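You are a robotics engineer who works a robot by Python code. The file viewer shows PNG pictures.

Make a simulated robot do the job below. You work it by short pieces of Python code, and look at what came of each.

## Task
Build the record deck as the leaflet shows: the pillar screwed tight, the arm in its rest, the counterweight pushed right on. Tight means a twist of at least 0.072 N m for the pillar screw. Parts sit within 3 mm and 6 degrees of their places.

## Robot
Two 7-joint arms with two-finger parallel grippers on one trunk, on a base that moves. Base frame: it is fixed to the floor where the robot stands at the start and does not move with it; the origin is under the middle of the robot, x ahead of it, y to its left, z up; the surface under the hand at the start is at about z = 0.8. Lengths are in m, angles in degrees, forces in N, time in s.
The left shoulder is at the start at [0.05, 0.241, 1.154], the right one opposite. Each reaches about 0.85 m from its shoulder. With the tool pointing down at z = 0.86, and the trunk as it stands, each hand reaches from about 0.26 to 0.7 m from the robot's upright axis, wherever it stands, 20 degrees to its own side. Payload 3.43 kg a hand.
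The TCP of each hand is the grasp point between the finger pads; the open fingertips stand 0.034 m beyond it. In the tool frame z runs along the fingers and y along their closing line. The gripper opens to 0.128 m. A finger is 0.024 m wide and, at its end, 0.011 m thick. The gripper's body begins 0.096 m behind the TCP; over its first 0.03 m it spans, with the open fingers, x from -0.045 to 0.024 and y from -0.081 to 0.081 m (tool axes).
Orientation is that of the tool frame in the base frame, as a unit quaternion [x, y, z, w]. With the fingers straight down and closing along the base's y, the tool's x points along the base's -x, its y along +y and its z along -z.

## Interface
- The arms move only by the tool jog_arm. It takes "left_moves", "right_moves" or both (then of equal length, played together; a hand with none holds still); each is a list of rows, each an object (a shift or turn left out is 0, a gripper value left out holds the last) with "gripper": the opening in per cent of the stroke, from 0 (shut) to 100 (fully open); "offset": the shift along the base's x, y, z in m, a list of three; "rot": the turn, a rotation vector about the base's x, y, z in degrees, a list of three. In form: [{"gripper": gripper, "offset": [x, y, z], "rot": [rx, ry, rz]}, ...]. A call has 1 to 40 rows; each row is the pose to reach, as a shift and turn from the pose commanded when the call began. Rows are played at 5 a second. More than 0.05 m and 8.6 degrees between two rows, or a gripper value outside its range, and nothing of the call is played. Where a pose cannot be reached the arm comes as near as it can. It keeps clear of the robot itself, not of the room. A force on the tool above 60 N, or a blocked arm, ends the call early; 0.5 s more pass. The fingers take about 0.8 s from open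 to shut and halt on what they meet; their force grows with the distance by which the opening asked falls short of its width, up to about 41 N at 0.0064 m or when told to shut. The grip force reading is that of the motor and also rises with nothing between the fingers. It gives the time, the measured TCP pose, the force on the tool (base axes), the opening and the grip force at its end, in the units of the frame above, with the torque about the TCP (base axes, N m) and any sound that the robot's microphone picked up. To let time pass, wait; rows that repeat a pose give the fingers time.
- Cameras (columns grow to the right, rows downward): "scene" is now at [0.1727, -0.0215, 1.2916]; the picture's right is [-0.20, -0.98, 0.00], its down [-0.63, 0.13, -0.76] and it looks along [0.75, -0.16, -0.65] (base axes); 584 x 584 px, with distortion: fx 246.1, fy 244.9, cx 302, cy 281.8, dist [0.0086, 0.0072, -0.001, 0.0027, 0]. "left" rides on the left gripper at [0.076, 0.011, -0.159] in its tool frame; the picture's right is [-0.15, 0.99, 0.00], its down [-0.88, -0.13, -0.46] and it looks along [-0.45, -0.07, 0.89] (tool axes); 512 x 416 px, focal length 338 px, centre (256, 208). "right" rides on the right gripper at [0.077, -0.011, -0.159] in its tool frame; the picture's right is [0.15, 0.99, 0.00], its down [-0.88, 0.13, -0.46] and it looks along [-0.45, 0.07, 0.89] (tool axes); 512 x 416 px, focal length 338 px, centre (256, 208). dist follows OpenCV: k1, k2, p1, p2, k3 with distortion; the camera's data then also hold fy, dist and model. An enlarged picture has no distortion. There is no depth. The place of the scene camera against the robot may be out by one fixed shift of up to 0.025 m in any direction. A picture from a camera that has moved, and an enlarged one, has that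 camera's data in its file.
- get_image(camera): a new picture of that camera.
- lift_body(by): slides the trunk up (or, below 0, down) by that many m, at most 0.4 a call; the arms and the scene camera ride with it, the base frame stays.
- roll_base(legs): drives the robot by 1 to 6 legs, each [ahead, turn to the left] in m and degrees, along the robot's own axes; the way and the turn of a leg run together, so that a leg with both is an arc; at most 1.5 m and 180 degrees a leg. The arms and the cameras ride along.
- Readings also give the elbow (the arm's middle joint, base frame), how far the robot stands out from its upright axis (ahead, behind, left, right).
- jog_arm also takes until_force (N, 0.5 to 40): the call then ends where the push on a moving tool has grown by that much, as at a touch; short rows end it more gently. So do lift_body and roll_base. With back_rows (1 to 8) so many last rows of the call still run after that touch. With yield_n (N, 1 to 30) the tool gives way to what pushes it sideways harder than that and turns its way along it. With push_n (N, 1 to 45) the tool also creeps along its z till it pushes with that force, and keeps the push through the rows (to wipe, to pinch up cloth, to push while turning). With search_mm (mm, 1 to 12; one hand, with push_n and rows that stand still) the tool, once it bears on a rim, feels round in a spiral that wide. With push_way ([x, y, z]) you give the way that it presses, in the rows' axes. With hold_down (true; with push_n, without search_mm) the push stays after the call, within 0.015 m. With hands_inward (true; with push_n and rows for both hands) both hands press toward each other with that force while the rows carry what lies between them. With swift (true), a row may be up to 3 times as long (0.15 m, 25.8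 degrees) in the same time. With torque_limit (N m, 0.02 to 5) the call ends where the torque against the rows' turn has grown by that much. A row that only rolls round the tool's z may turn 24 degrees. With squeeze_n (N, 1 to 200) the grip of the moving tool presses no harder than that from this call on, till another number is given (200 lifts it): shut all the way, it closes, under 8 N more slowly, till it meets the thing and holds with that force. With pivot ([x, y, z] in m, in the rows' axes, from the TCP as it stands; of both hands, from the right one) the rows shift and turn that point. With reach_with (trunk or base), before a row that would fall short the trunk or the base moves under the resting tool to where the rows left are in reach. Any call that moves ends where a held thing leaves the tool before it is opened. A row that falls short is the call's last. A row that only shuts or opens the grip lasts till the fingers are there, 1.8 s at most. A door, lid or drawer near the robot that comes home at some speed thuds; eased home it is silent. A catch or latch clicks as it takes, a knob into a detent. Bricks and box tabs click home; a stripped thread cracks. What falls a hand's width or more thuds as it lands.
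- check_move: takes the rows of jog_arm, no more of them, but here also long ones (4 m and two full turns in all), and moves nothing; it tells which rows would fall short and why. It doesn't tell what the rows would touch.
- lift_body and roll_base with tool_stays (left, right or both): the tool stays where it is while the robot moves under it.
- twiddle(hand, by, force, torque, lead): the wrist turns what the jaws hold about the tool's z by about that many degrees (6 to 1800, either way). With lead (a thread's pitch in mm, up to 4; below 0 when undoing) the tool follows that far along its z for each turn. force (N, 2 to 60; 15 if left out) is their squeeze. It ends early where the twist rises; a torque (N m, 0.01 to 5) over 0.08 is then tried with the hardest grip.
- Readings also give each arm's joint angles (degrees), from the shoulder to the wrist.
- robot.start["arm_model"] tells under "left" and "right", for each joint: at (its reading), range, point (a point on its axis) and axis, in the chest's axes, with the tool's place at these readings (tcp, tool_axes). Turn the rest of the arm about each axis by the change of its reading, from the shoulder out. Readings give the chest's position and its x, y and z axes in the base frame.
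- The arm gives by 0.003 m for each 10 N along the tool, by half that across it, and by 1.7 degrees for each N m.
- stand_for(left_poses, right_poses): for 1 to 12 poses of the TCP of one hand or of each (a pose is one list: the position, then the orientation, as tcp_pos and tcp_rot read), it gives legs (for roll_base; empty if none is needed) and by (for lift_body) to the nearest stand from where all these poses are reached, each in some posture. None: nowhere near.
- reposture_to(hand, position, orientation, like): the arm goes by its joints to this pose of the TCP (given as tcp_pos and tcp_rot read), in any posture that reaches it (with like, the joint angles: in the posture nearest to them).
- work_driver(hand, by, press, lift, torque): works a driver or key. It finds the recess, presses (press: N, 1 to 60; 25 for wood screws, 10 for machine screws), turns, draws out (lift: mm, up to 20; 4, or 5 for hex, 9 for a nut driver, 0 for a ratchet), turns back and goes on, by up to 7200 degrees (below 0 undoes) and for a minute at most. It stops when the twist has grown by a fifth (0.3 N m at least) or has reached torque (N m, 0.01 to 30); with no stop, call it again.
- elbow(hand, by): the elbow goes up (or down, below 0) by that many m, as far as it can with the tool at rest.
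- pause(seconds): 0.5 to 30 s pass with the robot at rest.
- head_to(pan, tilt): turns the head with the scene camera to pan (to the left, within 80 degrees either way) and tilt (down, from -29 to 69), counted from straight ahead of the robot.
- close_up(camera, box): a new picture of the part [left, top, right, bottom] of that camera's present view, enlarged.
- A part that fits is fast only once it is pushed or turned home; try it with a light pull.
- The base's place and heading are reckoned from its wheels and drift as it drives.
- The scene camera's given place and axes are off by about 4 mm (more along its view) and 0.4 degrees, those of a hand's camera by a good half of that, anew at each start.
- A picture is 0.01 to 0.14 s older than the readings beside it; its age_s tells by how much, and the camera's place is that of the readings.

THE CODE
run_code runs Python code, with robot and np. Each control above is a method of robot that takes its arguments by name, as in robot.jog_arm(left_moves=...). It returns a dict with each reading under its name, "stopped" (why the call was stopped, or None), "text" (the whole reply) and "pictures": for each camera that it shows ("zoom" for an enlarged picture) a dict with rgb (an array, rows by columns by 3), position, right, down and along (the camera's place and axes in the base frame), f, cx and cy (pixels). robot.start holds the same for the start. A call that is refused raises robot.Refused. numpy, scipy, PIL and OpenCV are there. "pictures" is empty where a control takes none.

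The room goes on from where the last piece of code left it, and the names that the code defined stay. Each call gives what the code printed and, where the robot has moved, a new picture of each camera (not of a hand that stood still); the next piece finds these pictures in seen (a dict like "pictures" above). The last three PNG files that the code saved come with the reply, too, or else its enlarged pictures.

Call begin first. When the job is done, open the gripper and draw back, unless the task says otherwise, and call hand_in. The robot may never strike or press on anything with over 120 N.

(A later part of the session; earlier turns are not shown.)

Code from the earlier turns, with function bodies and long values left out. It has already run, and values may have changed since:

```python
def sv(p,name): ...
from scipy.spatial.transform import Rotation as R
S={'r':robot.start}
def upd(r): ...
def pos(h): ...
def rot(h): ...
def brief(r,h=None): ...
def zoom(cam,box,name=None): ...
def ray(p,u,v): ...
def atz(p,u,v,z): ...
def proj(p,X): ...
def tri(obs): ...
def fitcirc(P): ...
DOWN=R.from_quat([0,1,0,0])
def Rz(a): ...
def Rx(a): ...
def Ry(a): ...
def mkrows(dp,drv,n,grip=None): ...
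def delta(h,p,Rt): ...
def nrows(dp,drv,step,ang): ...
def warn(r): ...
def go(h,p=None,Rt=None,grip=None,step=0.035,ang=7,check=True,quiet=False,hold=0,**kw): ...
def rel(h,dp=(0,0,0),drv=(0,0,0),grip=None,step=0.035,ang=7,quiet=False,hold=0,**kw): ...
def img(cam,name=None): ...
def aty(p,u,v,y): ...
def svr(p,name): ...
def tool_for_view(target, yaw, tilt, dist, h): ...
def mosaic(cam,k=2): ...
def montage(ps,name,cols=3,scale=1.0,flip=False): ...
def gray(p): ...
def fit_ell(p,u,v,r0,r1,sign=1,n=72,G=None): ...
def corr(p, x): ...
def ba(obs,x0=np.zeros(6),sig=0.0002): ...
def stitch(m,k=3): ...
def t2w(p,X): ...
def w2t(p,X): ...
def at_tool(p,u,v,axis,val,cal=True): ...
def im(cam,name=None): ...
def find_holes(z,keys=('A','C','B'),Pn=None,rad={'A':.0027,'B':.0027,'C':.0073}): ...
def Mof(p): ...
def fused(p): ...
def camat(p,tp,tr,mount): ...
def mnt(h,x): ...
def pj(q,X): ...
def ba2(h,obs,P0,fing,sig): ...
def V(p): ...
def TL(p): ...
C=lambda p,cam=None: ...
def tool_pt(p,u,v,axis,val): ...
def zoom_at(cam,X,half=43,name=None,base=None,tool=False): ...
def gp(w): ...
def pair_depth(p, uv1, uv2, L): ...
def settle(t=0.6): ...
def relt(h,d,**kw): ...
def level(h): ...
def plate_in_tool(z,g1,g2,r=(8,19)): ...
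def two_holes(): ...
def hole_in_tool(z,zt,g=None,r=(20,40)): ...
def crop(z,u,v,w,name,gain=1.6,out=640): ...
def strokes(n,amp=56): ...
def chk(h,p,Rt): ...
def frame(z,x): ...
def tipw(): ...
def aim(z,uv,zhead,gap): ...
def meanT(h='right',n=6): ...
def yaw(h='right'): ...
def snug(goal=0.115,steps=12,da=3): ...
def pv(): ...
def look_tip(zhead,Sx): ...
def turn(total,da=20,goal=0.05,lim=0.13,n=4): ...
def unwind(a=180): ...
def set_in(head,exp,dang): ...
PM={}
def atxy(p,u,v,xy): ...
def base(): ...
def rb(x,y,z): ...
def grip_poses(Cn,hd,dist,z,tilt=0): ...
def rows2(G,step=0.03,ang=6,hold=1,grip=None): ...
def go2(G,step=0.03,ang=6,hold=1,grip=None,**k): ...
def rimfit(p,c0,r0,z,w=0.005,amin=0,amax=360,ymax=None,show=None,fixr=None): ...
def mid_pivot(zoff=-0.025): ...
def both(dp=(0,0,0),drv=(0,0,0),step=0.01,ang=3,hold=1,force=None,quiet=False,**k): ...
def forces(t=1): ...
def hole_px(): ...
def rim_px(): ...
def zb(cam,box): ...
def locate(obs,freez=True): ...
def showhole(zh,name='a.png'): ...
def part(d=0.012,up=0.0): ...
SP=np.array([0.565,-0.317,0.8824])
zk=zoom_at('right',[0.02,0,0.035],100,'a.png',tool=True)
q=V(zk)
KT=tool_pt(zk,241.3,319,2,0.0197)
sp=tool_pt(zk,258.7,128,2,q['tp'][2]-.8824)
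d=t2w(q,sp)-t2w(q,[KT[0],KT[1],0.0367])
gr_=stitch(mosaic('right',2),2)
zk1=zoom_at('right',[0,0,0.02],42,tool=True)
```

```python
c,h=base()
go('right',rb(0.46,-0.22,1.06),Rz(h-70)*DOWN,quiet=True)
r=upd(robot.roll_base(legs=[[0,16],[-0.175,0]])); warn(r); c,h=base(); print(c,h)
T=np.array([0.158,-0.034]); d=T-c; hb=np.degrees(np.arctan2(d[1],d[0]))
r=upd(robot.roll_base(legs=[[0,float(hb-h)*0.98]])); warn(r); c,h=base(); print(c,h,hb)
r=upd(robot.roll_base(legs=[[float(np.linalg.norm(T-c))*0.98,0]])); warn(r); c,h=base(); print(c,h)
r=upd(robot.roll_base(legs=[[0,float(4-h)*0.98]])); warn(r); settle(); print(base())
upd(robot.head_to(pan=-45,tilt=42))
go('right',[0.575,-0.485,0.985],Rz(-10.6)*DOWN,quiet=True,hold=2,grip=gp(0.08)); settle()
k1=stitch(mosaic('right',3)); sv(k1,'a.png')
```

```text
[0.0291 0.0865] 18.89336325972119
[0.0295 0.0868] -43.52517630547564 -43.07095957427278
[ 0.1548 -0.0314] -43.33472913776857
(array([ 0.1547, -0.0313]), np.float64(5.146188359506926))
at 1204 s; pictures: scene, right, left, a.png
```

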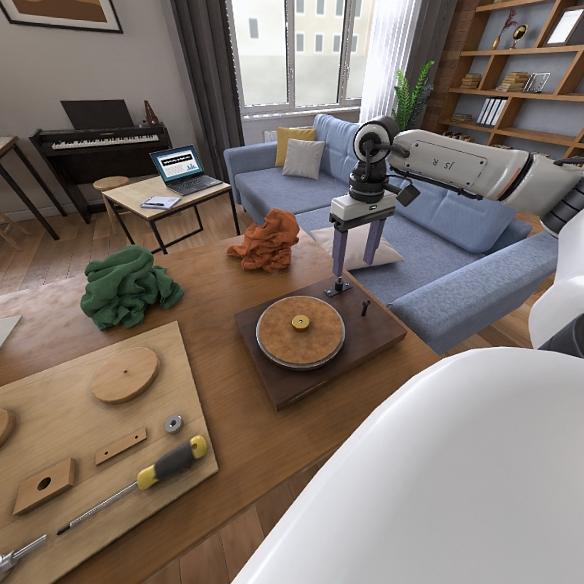

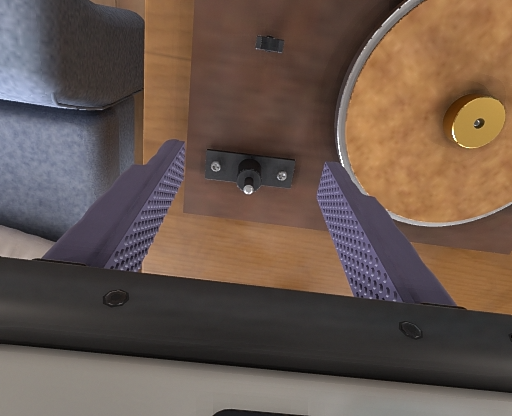

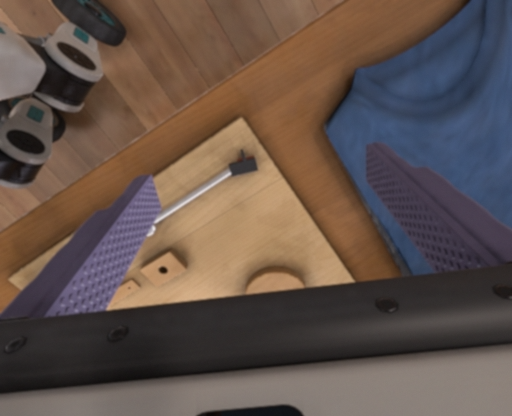

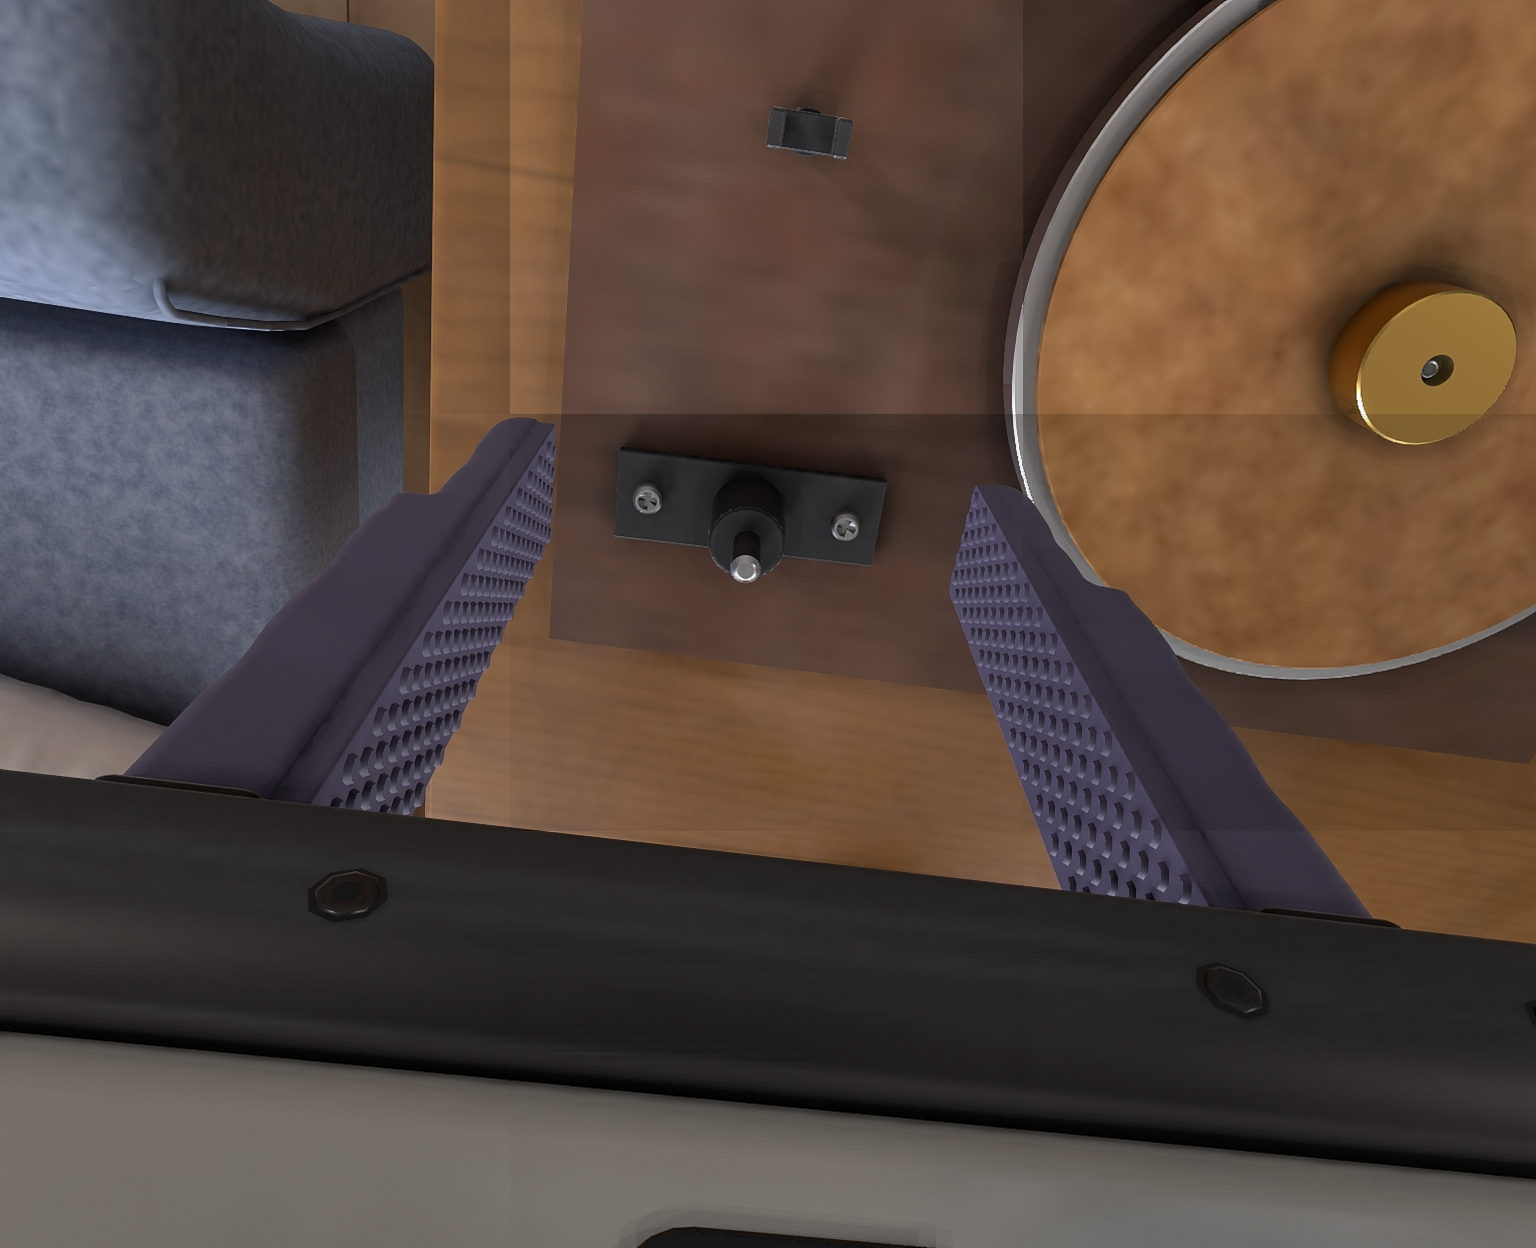

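```python
print(PM)
print(locate([(k1,'pin',745,570),(k1,'sA',647,499),(k1,'sB',846,527),(k1,'BR',550,638),(k1,'BL',1529,763)]))
```

```text
{'spin': array([ 0.5672, -0.3195,  0.8824]), 'sB': array([ 0.6167, -0.4626,  0.8524]), 'sA': array([ 0.6058, -0.5221,  0.8524]), 'pin': array([ 0.6113, -0.4922,  0.8929]), 'BL': array([ 0.7165, -0.2243,  0.845 ]), 'BR': array([ 0.6551, -0.559 ,  0.845 ]), 'restfoot': array([ 0.5077, -0.4723,  0.845 ]), 'FR': array([ 0.4091, -0.5124,  0.845 ]), 'FL': array([ 0.4721, -0.1782,  0.845 ])}
shift [-0.9828 -0.195  -0.3316] yaw -0.04 res [ 0.06 -0.18 -0.17  0.17  0.26  0.03 -0.11  0.01 -0.02 -0.02 -0.1 ]
{'spin': array([ 0.5662, -0.3197,  0.8821]), 'sB': array([ 0.6156, -0.4628,  0.8521]), 'sA': array([ 0.6047, -0.5223,  0.8521]), 'pin': array([ 0.6102, -0.4924,  0.8926]), 'BL': array([ 0.7156, -0.2246,  0.8447]), 'BR': array([ 0.654 , -0.5593,  0.8447]), 'restfoot': array([ 0.5066, -0.4725,  0.8447]), 'FR': array([ 0.408 , -0.5125,  0.8447]), 'FL': array([ 0.4712, -0.1783,  0.8447])}
at 1204 s; pictures: none, as the robot has not moved
```

```python
PM2=locate([(k1,'pin',745,570),(k1,'sA',647,499),(k1,'sB',846,527),(k1,'BR',550,638),(k1,'BL',1529,763)])
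print(atz(V(k1),810,132,0.90))
sv(k1,'k1.png')
r=robot.head_to(pan=0,tilt=42); upd(r)
p=im('scene','sc.png')
import os; print([f for f in os.listdir('.') if 'leaf' in f.lower() or 'lf' in f.lower()])
```

```text
shift [-0.9828 -0.195  -0.3316] yaw -0.04 res [ 0.06 -0.18 -0.17  0.17  0.26  0.03 -0.11  0.01 -0.02 -0.02 -0.1 ]
[ 0.5069 -0.4739  0.9   ]
[]
at 1206 s; pictures: scene, k1.png, sc.png
```

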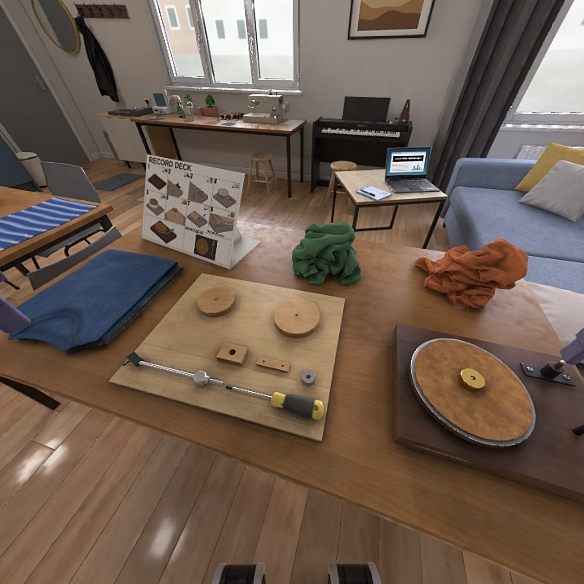

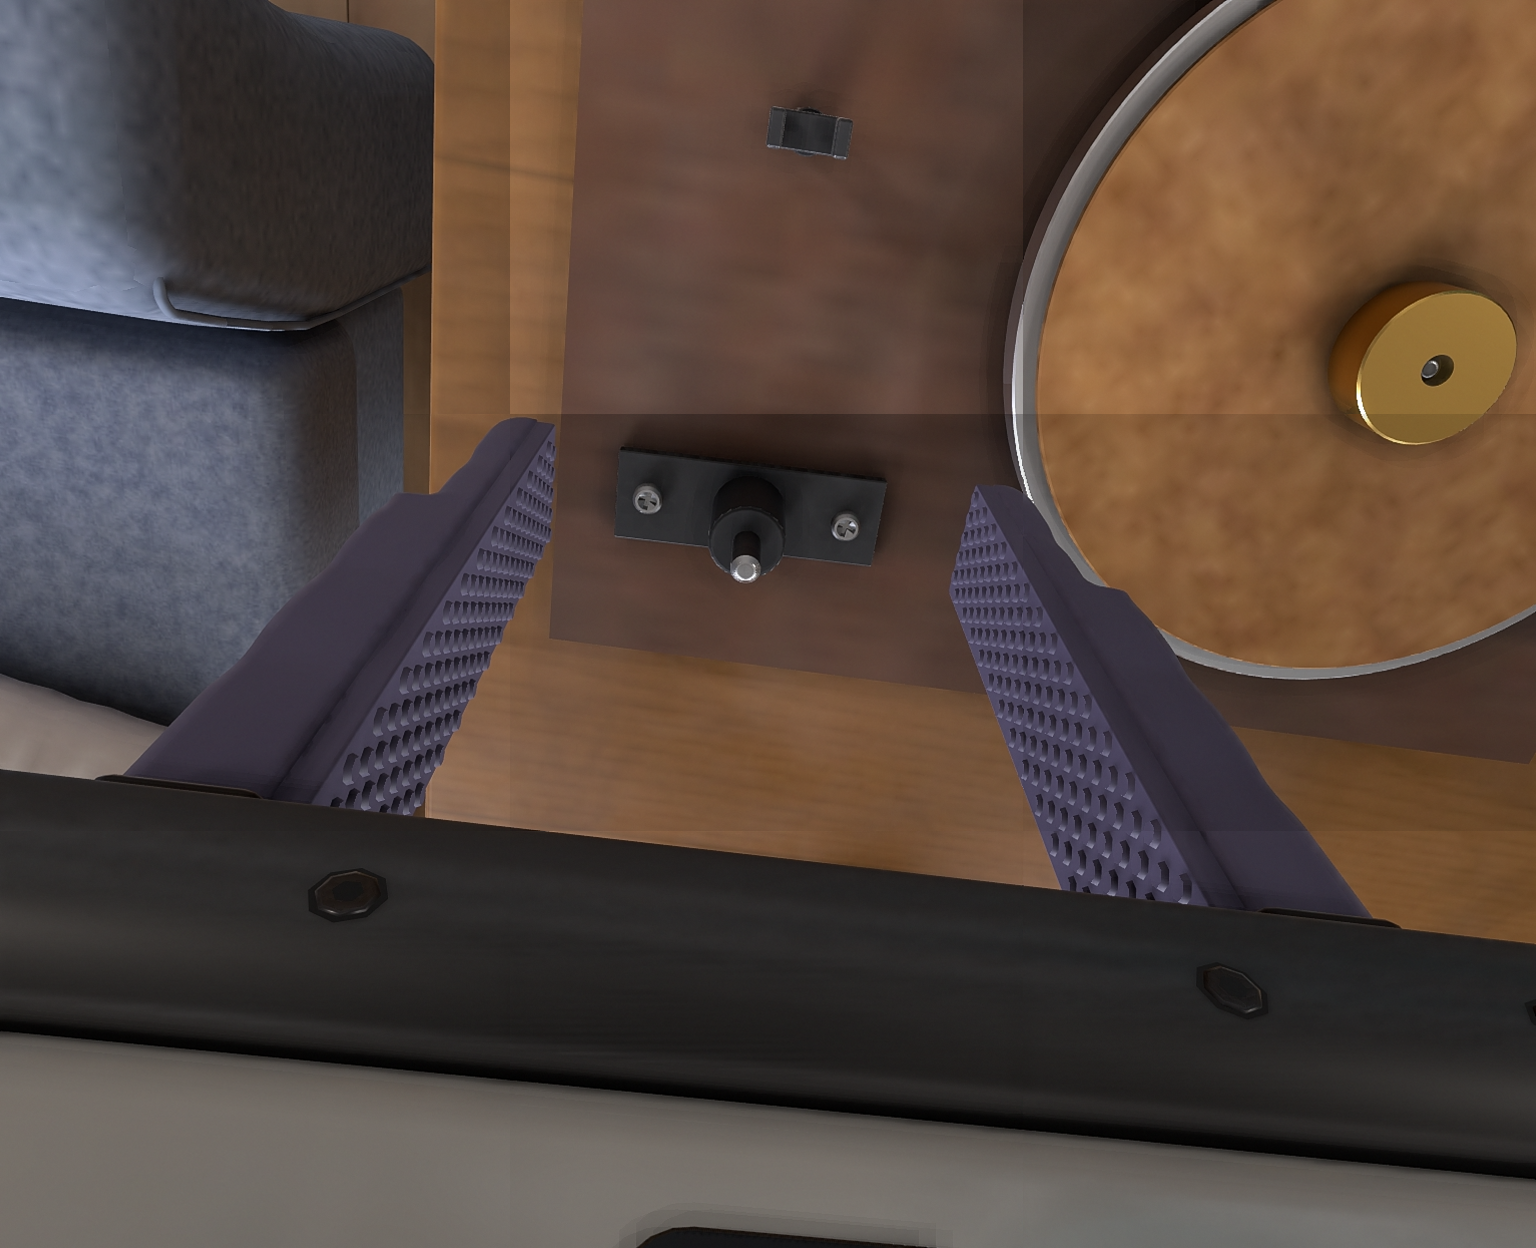

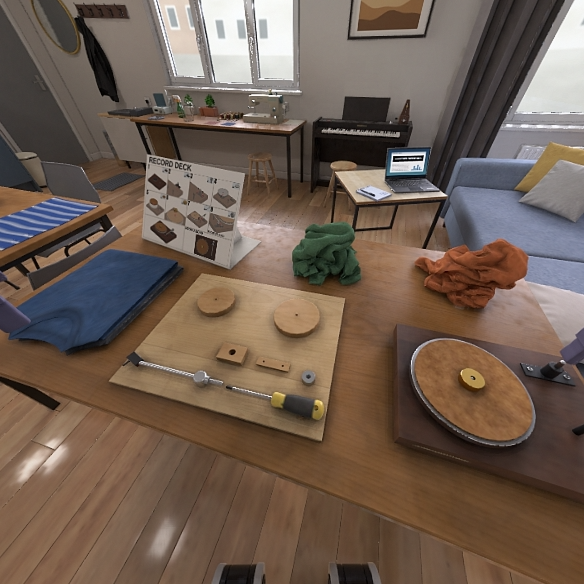

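```python
z1=zoom('scene',[140,150,250,270],'lf.png')
z2=zoom('scene',[115,310,245,440],'ta.png')
for yw in (-99.3,):
    print(chk('right',np.array([0.5495,0.2011,0.843]),Rz(yw)*DOWN))
print(robot.stand_for(right_poses=[list(np.r_[0.5495,0.2011,0.843,(Rz(-99.3)*DOWN).as_quat()]),list(np.r_[0.5495,0.2011,0.95,(Rz(-99.3)*DOWN).as_quat()]),list(np.r_[0.6102,-0.4924,0.91,(Rz(-10.6)*DOWN).as_quat()]),list(np.r_[0.6102,-0.4924,0.97,(Rz(-10.6)*DOWN).as_quat()])])['text'])
print(S['r']['text'])
```

```text
right hand would fall short: row 1 (row 1: the arm would meet the robot's body; short by 0.037 m and 5.0 degrees; no clear posture reaches the last pose from here; it does with the tool turned by [12.0, 9.0, 0.0] degrees about the base axes; with reach_with the robot looks for a place from which the rows are in reach)
legs: [[0.0, 45.0], [0.1061, 0.0], [0.0, -45.0]]
by: 0.0
time_s: 1205.8
left_tcp_pos: [0.5387, 0.4266, 1.08]
left_tcp_rot: [0.299, 0.954, 0.0, 0.001]
left_force: [-1.2, -0.2, -0.1]
left_torque: [-0.01, 0.01, 0.01]
left_grip_width: 0.1279
left_gripper_force: 0.0
left_joint angles: [116.7, 71.2, -97.3, 95.9, 100.6, -106.9, -14.1]
left_elbow: [0.2644, 0.51, 1.2231]
right_tcp_pos: [0.5728, -0.4859, 0.9815]
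right_tcp_rot: [0.093, 0.996, -0.002, 0.001]
right_force: [0.1, 0.0, 0.0]
right_torque: [-0.01, 0.0, -0.05]
right_grip_width: 0.0806
right_gripper_force: 0.0
right_joint angles: [90.4, 87.3, -82.2, 102.8, -88.5, 98.0, -148.7]
right_elbow: [0.289, -0.5715, 1.176]
trunk travel left (down, up): [-0.345, 0.056]
robot x, y, heading: [0.1551, -0.0281, 5.2]
stands out: [0.486, 0.28, 0.588, 0.604]
chest position: [0.1547, -0.0313, 1.173]
chest axes: [[0.996, 0.0898, 0.0], [-0.0898, 0.996, 0.0], [0.0, 0.0, 1.0]]
head pan, tilt: [-0.1, 41.9]
at 1206 s; pictures: scene, lf.png, ta.png
```

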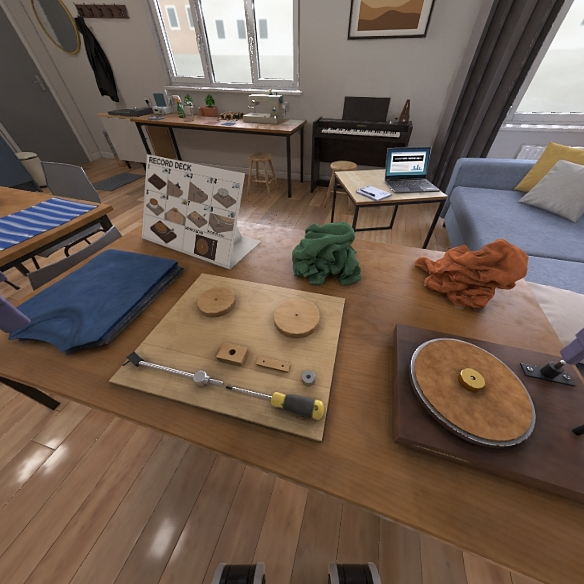

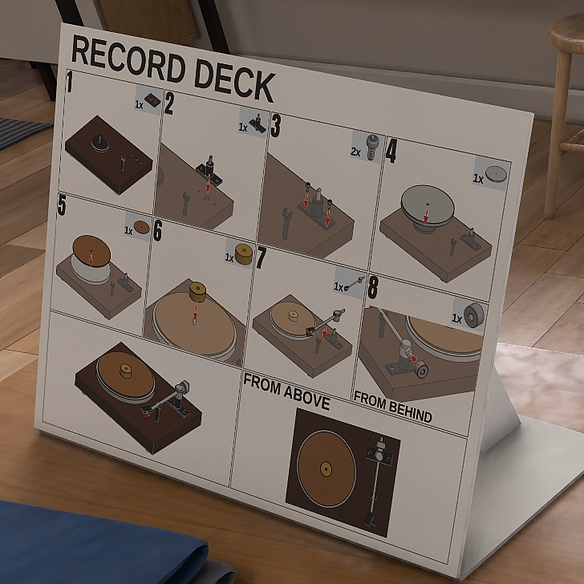

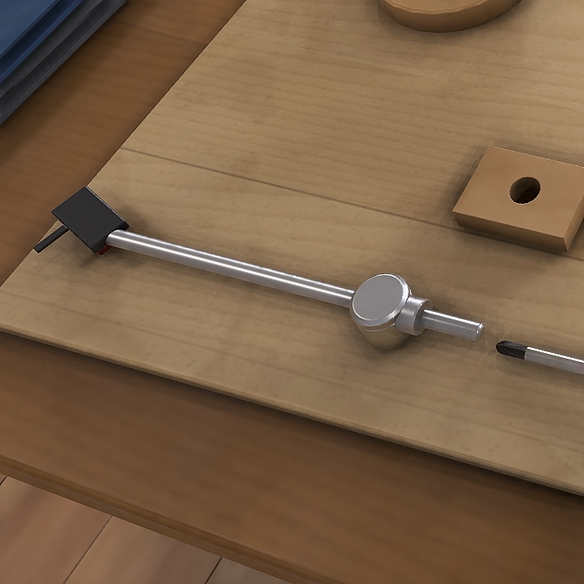

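```python
def chk_turn(h,p,Rt,th,fw=0):
    c,hd=base(); c3=np.r_[c,0]
    c2=c3+Rz(hd+th).apply([fw,0,0])
    p2=Rz(-th).apply(np.array(p)-c2)+c3
    return chk(h,p2,Rz(-th)*Rt)
for th in (10,15,20,25):
    for z in (0.843,0.93):
        print(th,z,chk_turn('right',[0.5495,0.2011,z],Rz(-99.3)*DOWN,th)[:200])
```

```text
10 0.843 every row is in reach
10 0.93 every row is in reach
15 0.843 every row is in reach
15 0.93 every row is in reach
20 0.843 every row is in reach
20 0.93 every row is in reach
25 0.843 every row is in reach
25 0.93 every row is in reach
at 1206 s; pictures: scene
```

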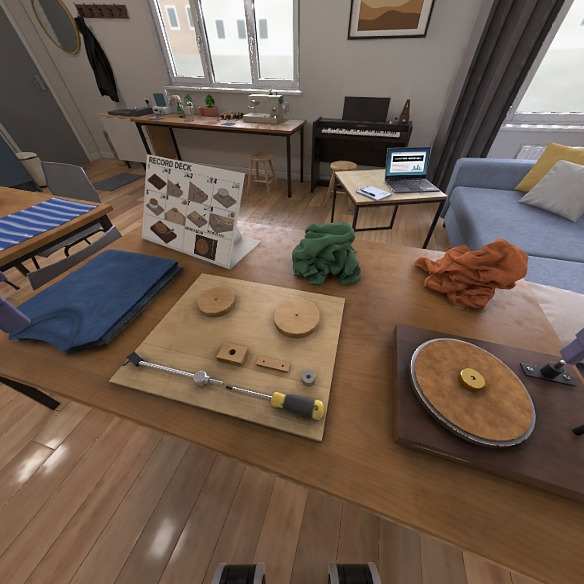

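```python
go('right',np.array([0.57,-0.42,1.0]),Rz(-20)*DOWN,grip=gp(0.05))
r=upd(robot.roll_base(legs=[[0,16]])); print(r['stopped'],base())
go('right',np.array([0.55,0.0,1.0]),Rz(-70)*DOWN)
go('right',np.array([0.5495,0.2011,0.93]),Rz(-99.3)*DOWN)
settle(0.8); brief(S['r'],'right'); print(S['r']['right_joint angles'])
t1=stitch(mosaic('right',3),3); sv(t1,'t1.png')
```

```text
right pos [0.5707, -0.4195, 1.0007] rot [0.173, 0.985, 0.001, -0.002] F [-0.5, 0.3, -0.9] T [0.0, -0.01, 0.01] w 0.0502 gf 0.1
stopped None t 1206.7
None (array([ 0.1549, -0.0317]), np.float64(21.173669745443767))
right pos [0.5485, 0.0005, 0.9999] rot [0.574, 0.819, 0.0, 0.001] F [0.8, 0.3, -0.3] T [0.0, 0.01, 0.0] w 0.0502 gf 0.1
stopped None t 1210.6
right pos [0.548, 0.2038, 0.9297] rot [0.761, 0.648, 0.0, -0.001] F [0.1, 0.0, -0.1] T [-0.01, -0.03, 0.01] w 0.0502 gf 0.1
stopped None t 1212.5
right pos [0.5484, 0.2035, 0.9301] rot [0.761, 0.649, 0.002, -0.001] F [-0.7, 0.3, -0.4] T [-0.01, -0.02, 0.01] w 0.0502 gf 0.1
stopped None t 1213.3
[89.1, -2.0, -89.9, 73.9, -91.0, 89.6, 16.2]
at 1213 s; pictures: scene, right, left, t1.png
```

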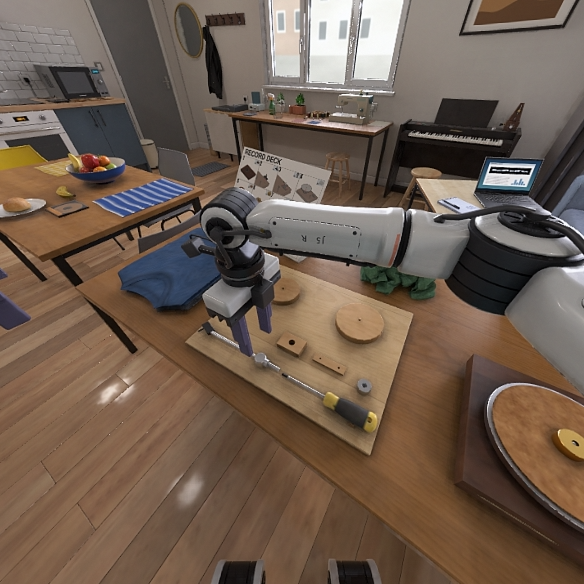

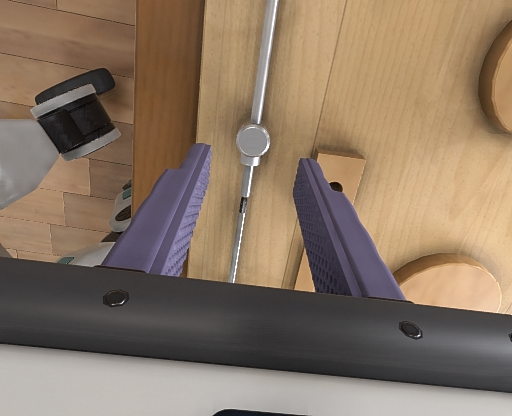

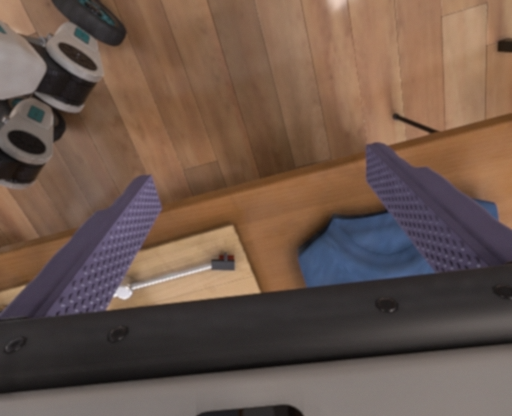

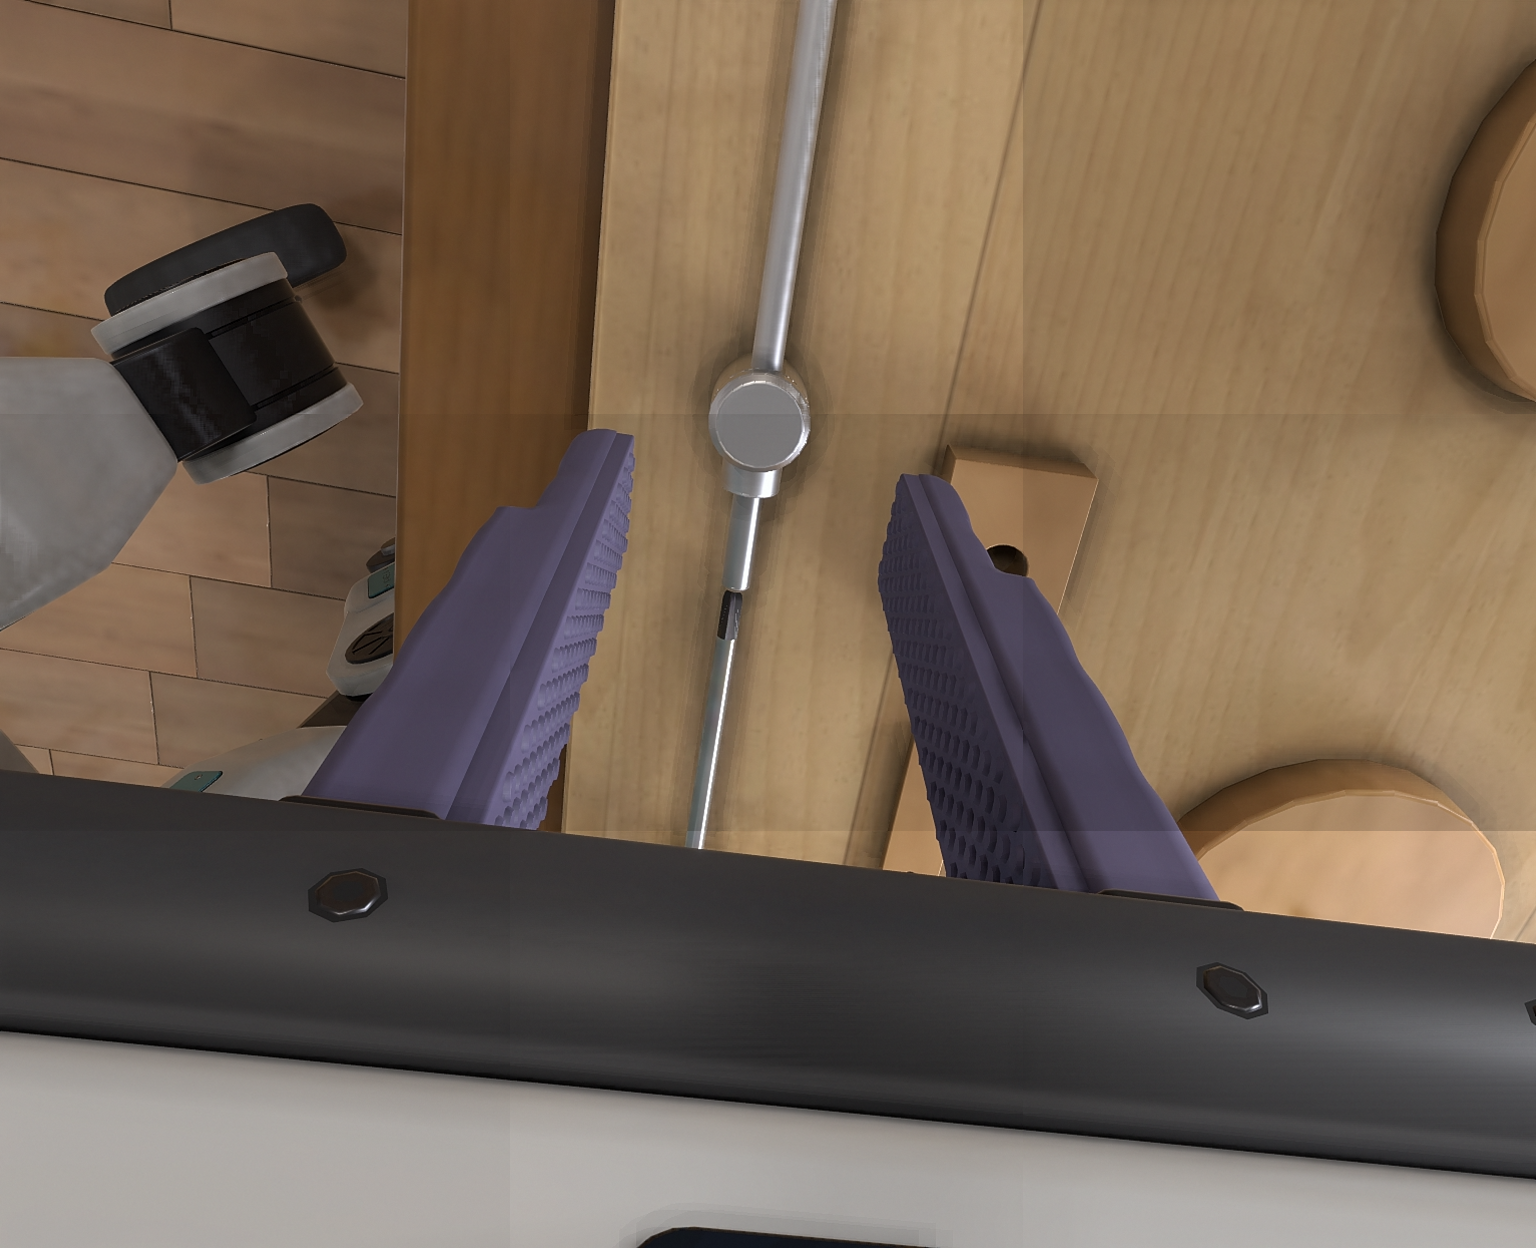

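```python
q=V(t1)
hub=atz(q,760,421.5,0.8346); print(hub)
a=atz(q,818,5,0.8223); b=atz(q,768,365,0.8223); c=atz(q,736,585,0.8223)
print(a,b,c,np.degrees(np.arctan2(*(a-c)[1::-1])))
ya=np.degrees(np.arctan2(*(a-c)[1::-1]))-180
go('right',np.r_[hub[:2],0.885],Rz(ya)*DOWN,grip=gp(0.045))
settle(0.8); brief(S['r'],'right')
t2=stitch(mosaic('right',3),3); sv(t2,'t2.png')
```

```text
[0.5483 0.2047 0.8346]
[0.5624 0.295  0.8223] [0.5505 0.216  0.8223] [0.5407 0.1539 0.8223] 81.25822627322584
right pos [0.5484, 0.2029, 0.8845] rot [0.76, 0.65, -0.001, -0.002] F [-0.3, 0.4, 0.1] T [0.0, -0.03, 0.02] w 0.0453 gf 0.0
stopped None t 1214.3
right pos [0.5481, 0.2029, 0.8845] rot [0.76, 0.65, -0.001, -0.002] F [-0.2, 0.5, 1.4] T [0.03, -0.03, -0.04] w 0.0453 gf 0.0
stopped None t 1215.1
at 1215 s; pictures: scene, right, t2.png
```

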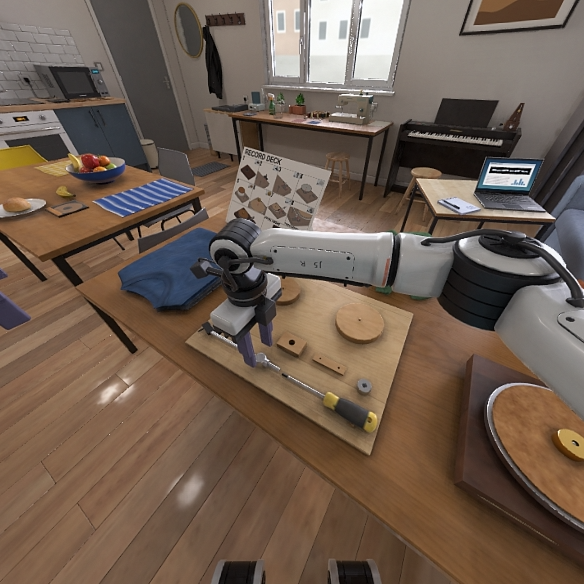

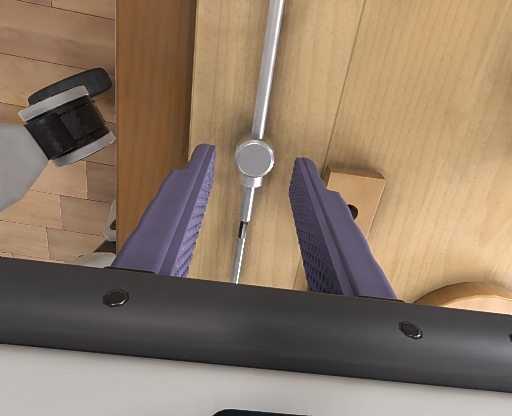

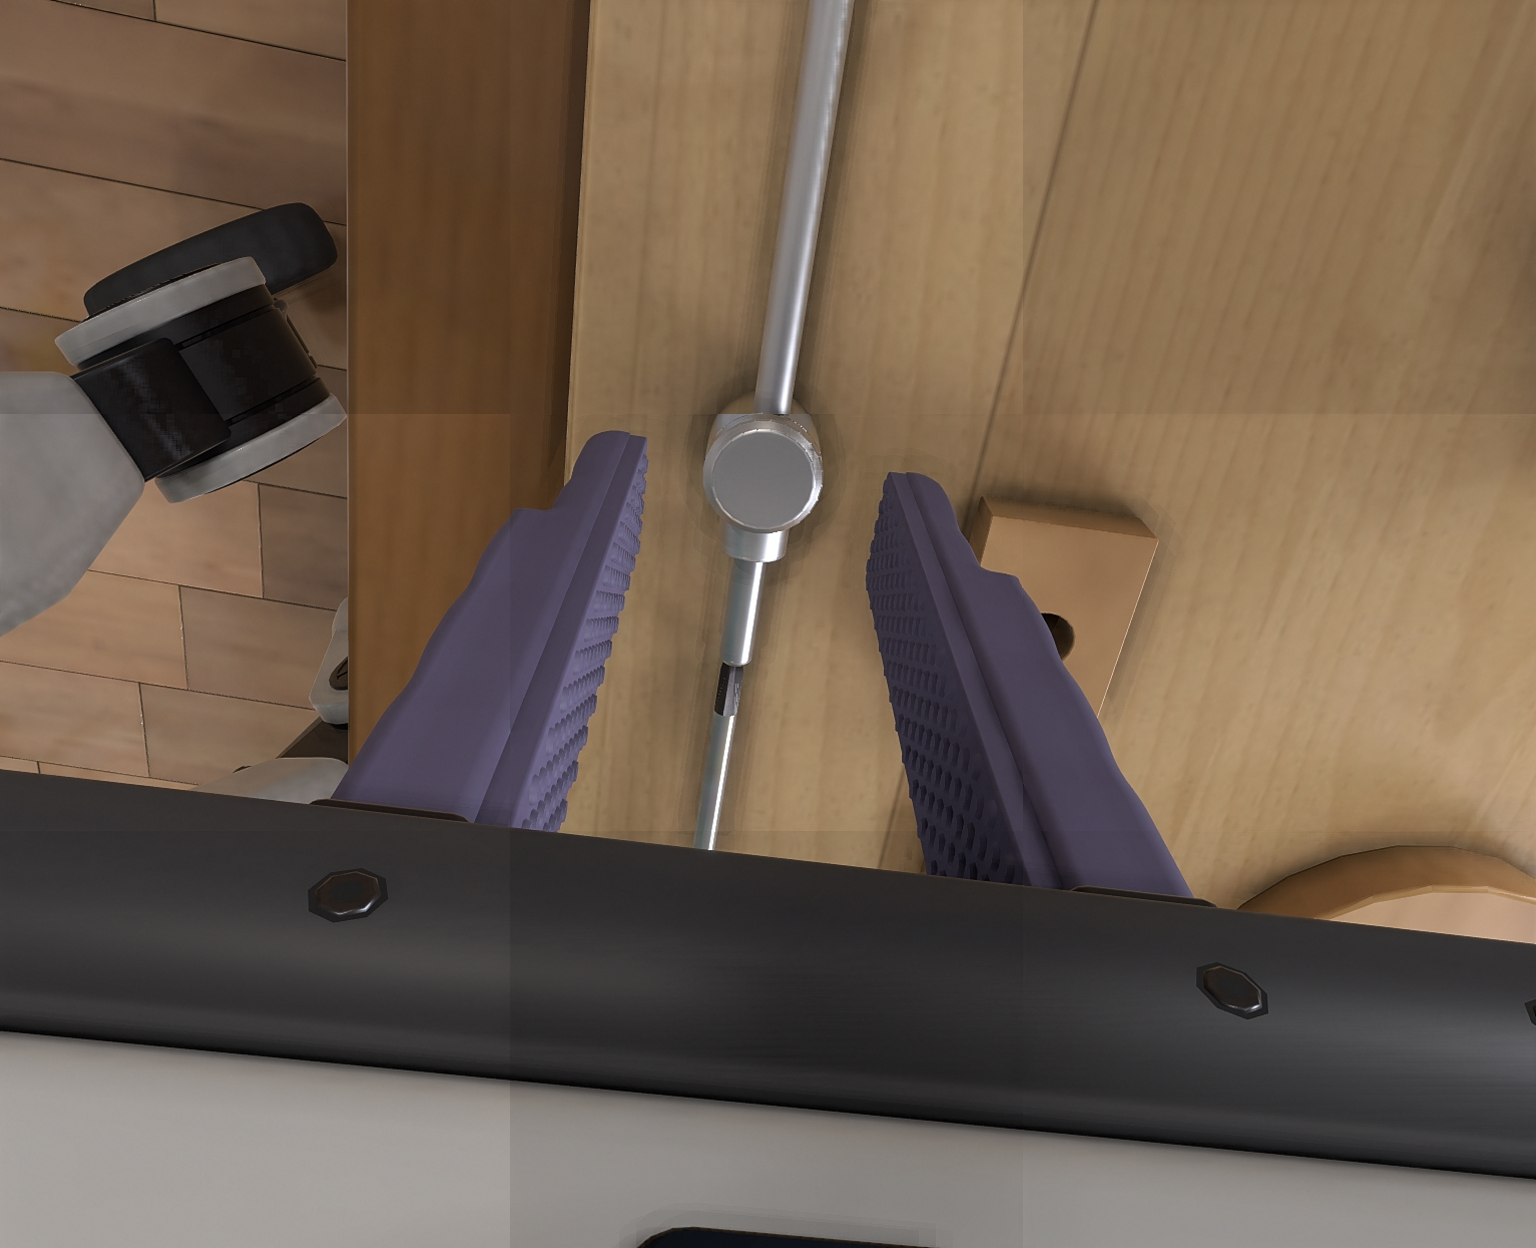

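```python
hub=atz(V(t2),763,477.5,0.8346); print(hub)
dt=np.array([np.cos(np.radians(ya+180)),np.sin(np.radians(ya+180)),0]); dn=np.array([dt[1],-dt[0],0])
go('right',np.r_[hub[:2],0.95],Rz(ya)*DOWN,grip=gp(0.12),quiet=True)
tv=[]
for s in (-0.09,0.09):
    P=np.r_[hub[:2],0.95]+dt*0.03+dn*s
    Rt=R.from_rotvec(dt*np.radians(22)*np.sign(s))*R.from_rotvec(dn*np.radians(15))*Rz(ya)*DOWN
    print(Rt.apply([0,0,1]),chk('right',P,Rt))
```

```text
[0.5479 0.2044 0.8346]
[ 0.397   0.2008 -0.8956] every row is in reach
[-0.3183  0.3108 -0.8956] every row is in reach
at 1216 s; pictures: scene, right
```

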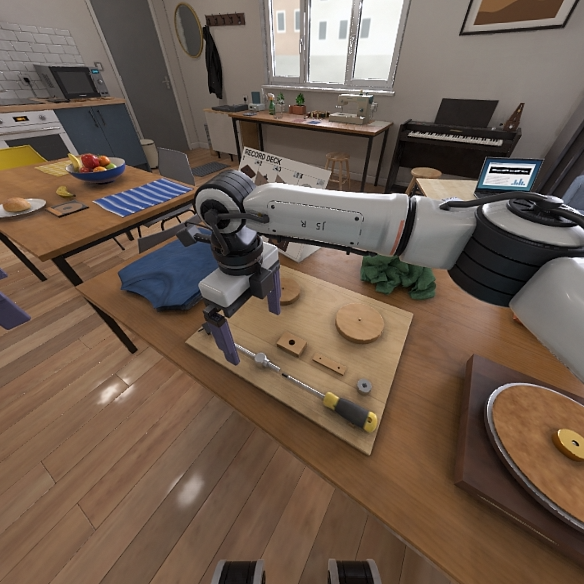

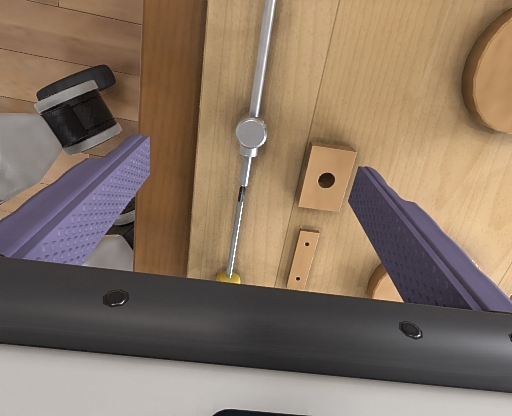

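```python
for s in (-0.07,0.07):
    P=np.r_[hub[:2],0.96]+dt*0.04+dn*s
    Rt=R.from_rotvec(dt*np.radians(22)*np.sign(s))*R.from_rotvec(dn*np.radians(12))*Rz(ya)*DOWN
    go('right',P,Rt,quiet=True); settle(0.8)
    tv.append(stitch(mosaic('right',3),3))
sv(tv[0],'tv0.png'); sv(tv[1],'tv1.png')
```

```text
at 1221 s; pictures: scene, right, tv0.png, tv1.png
```

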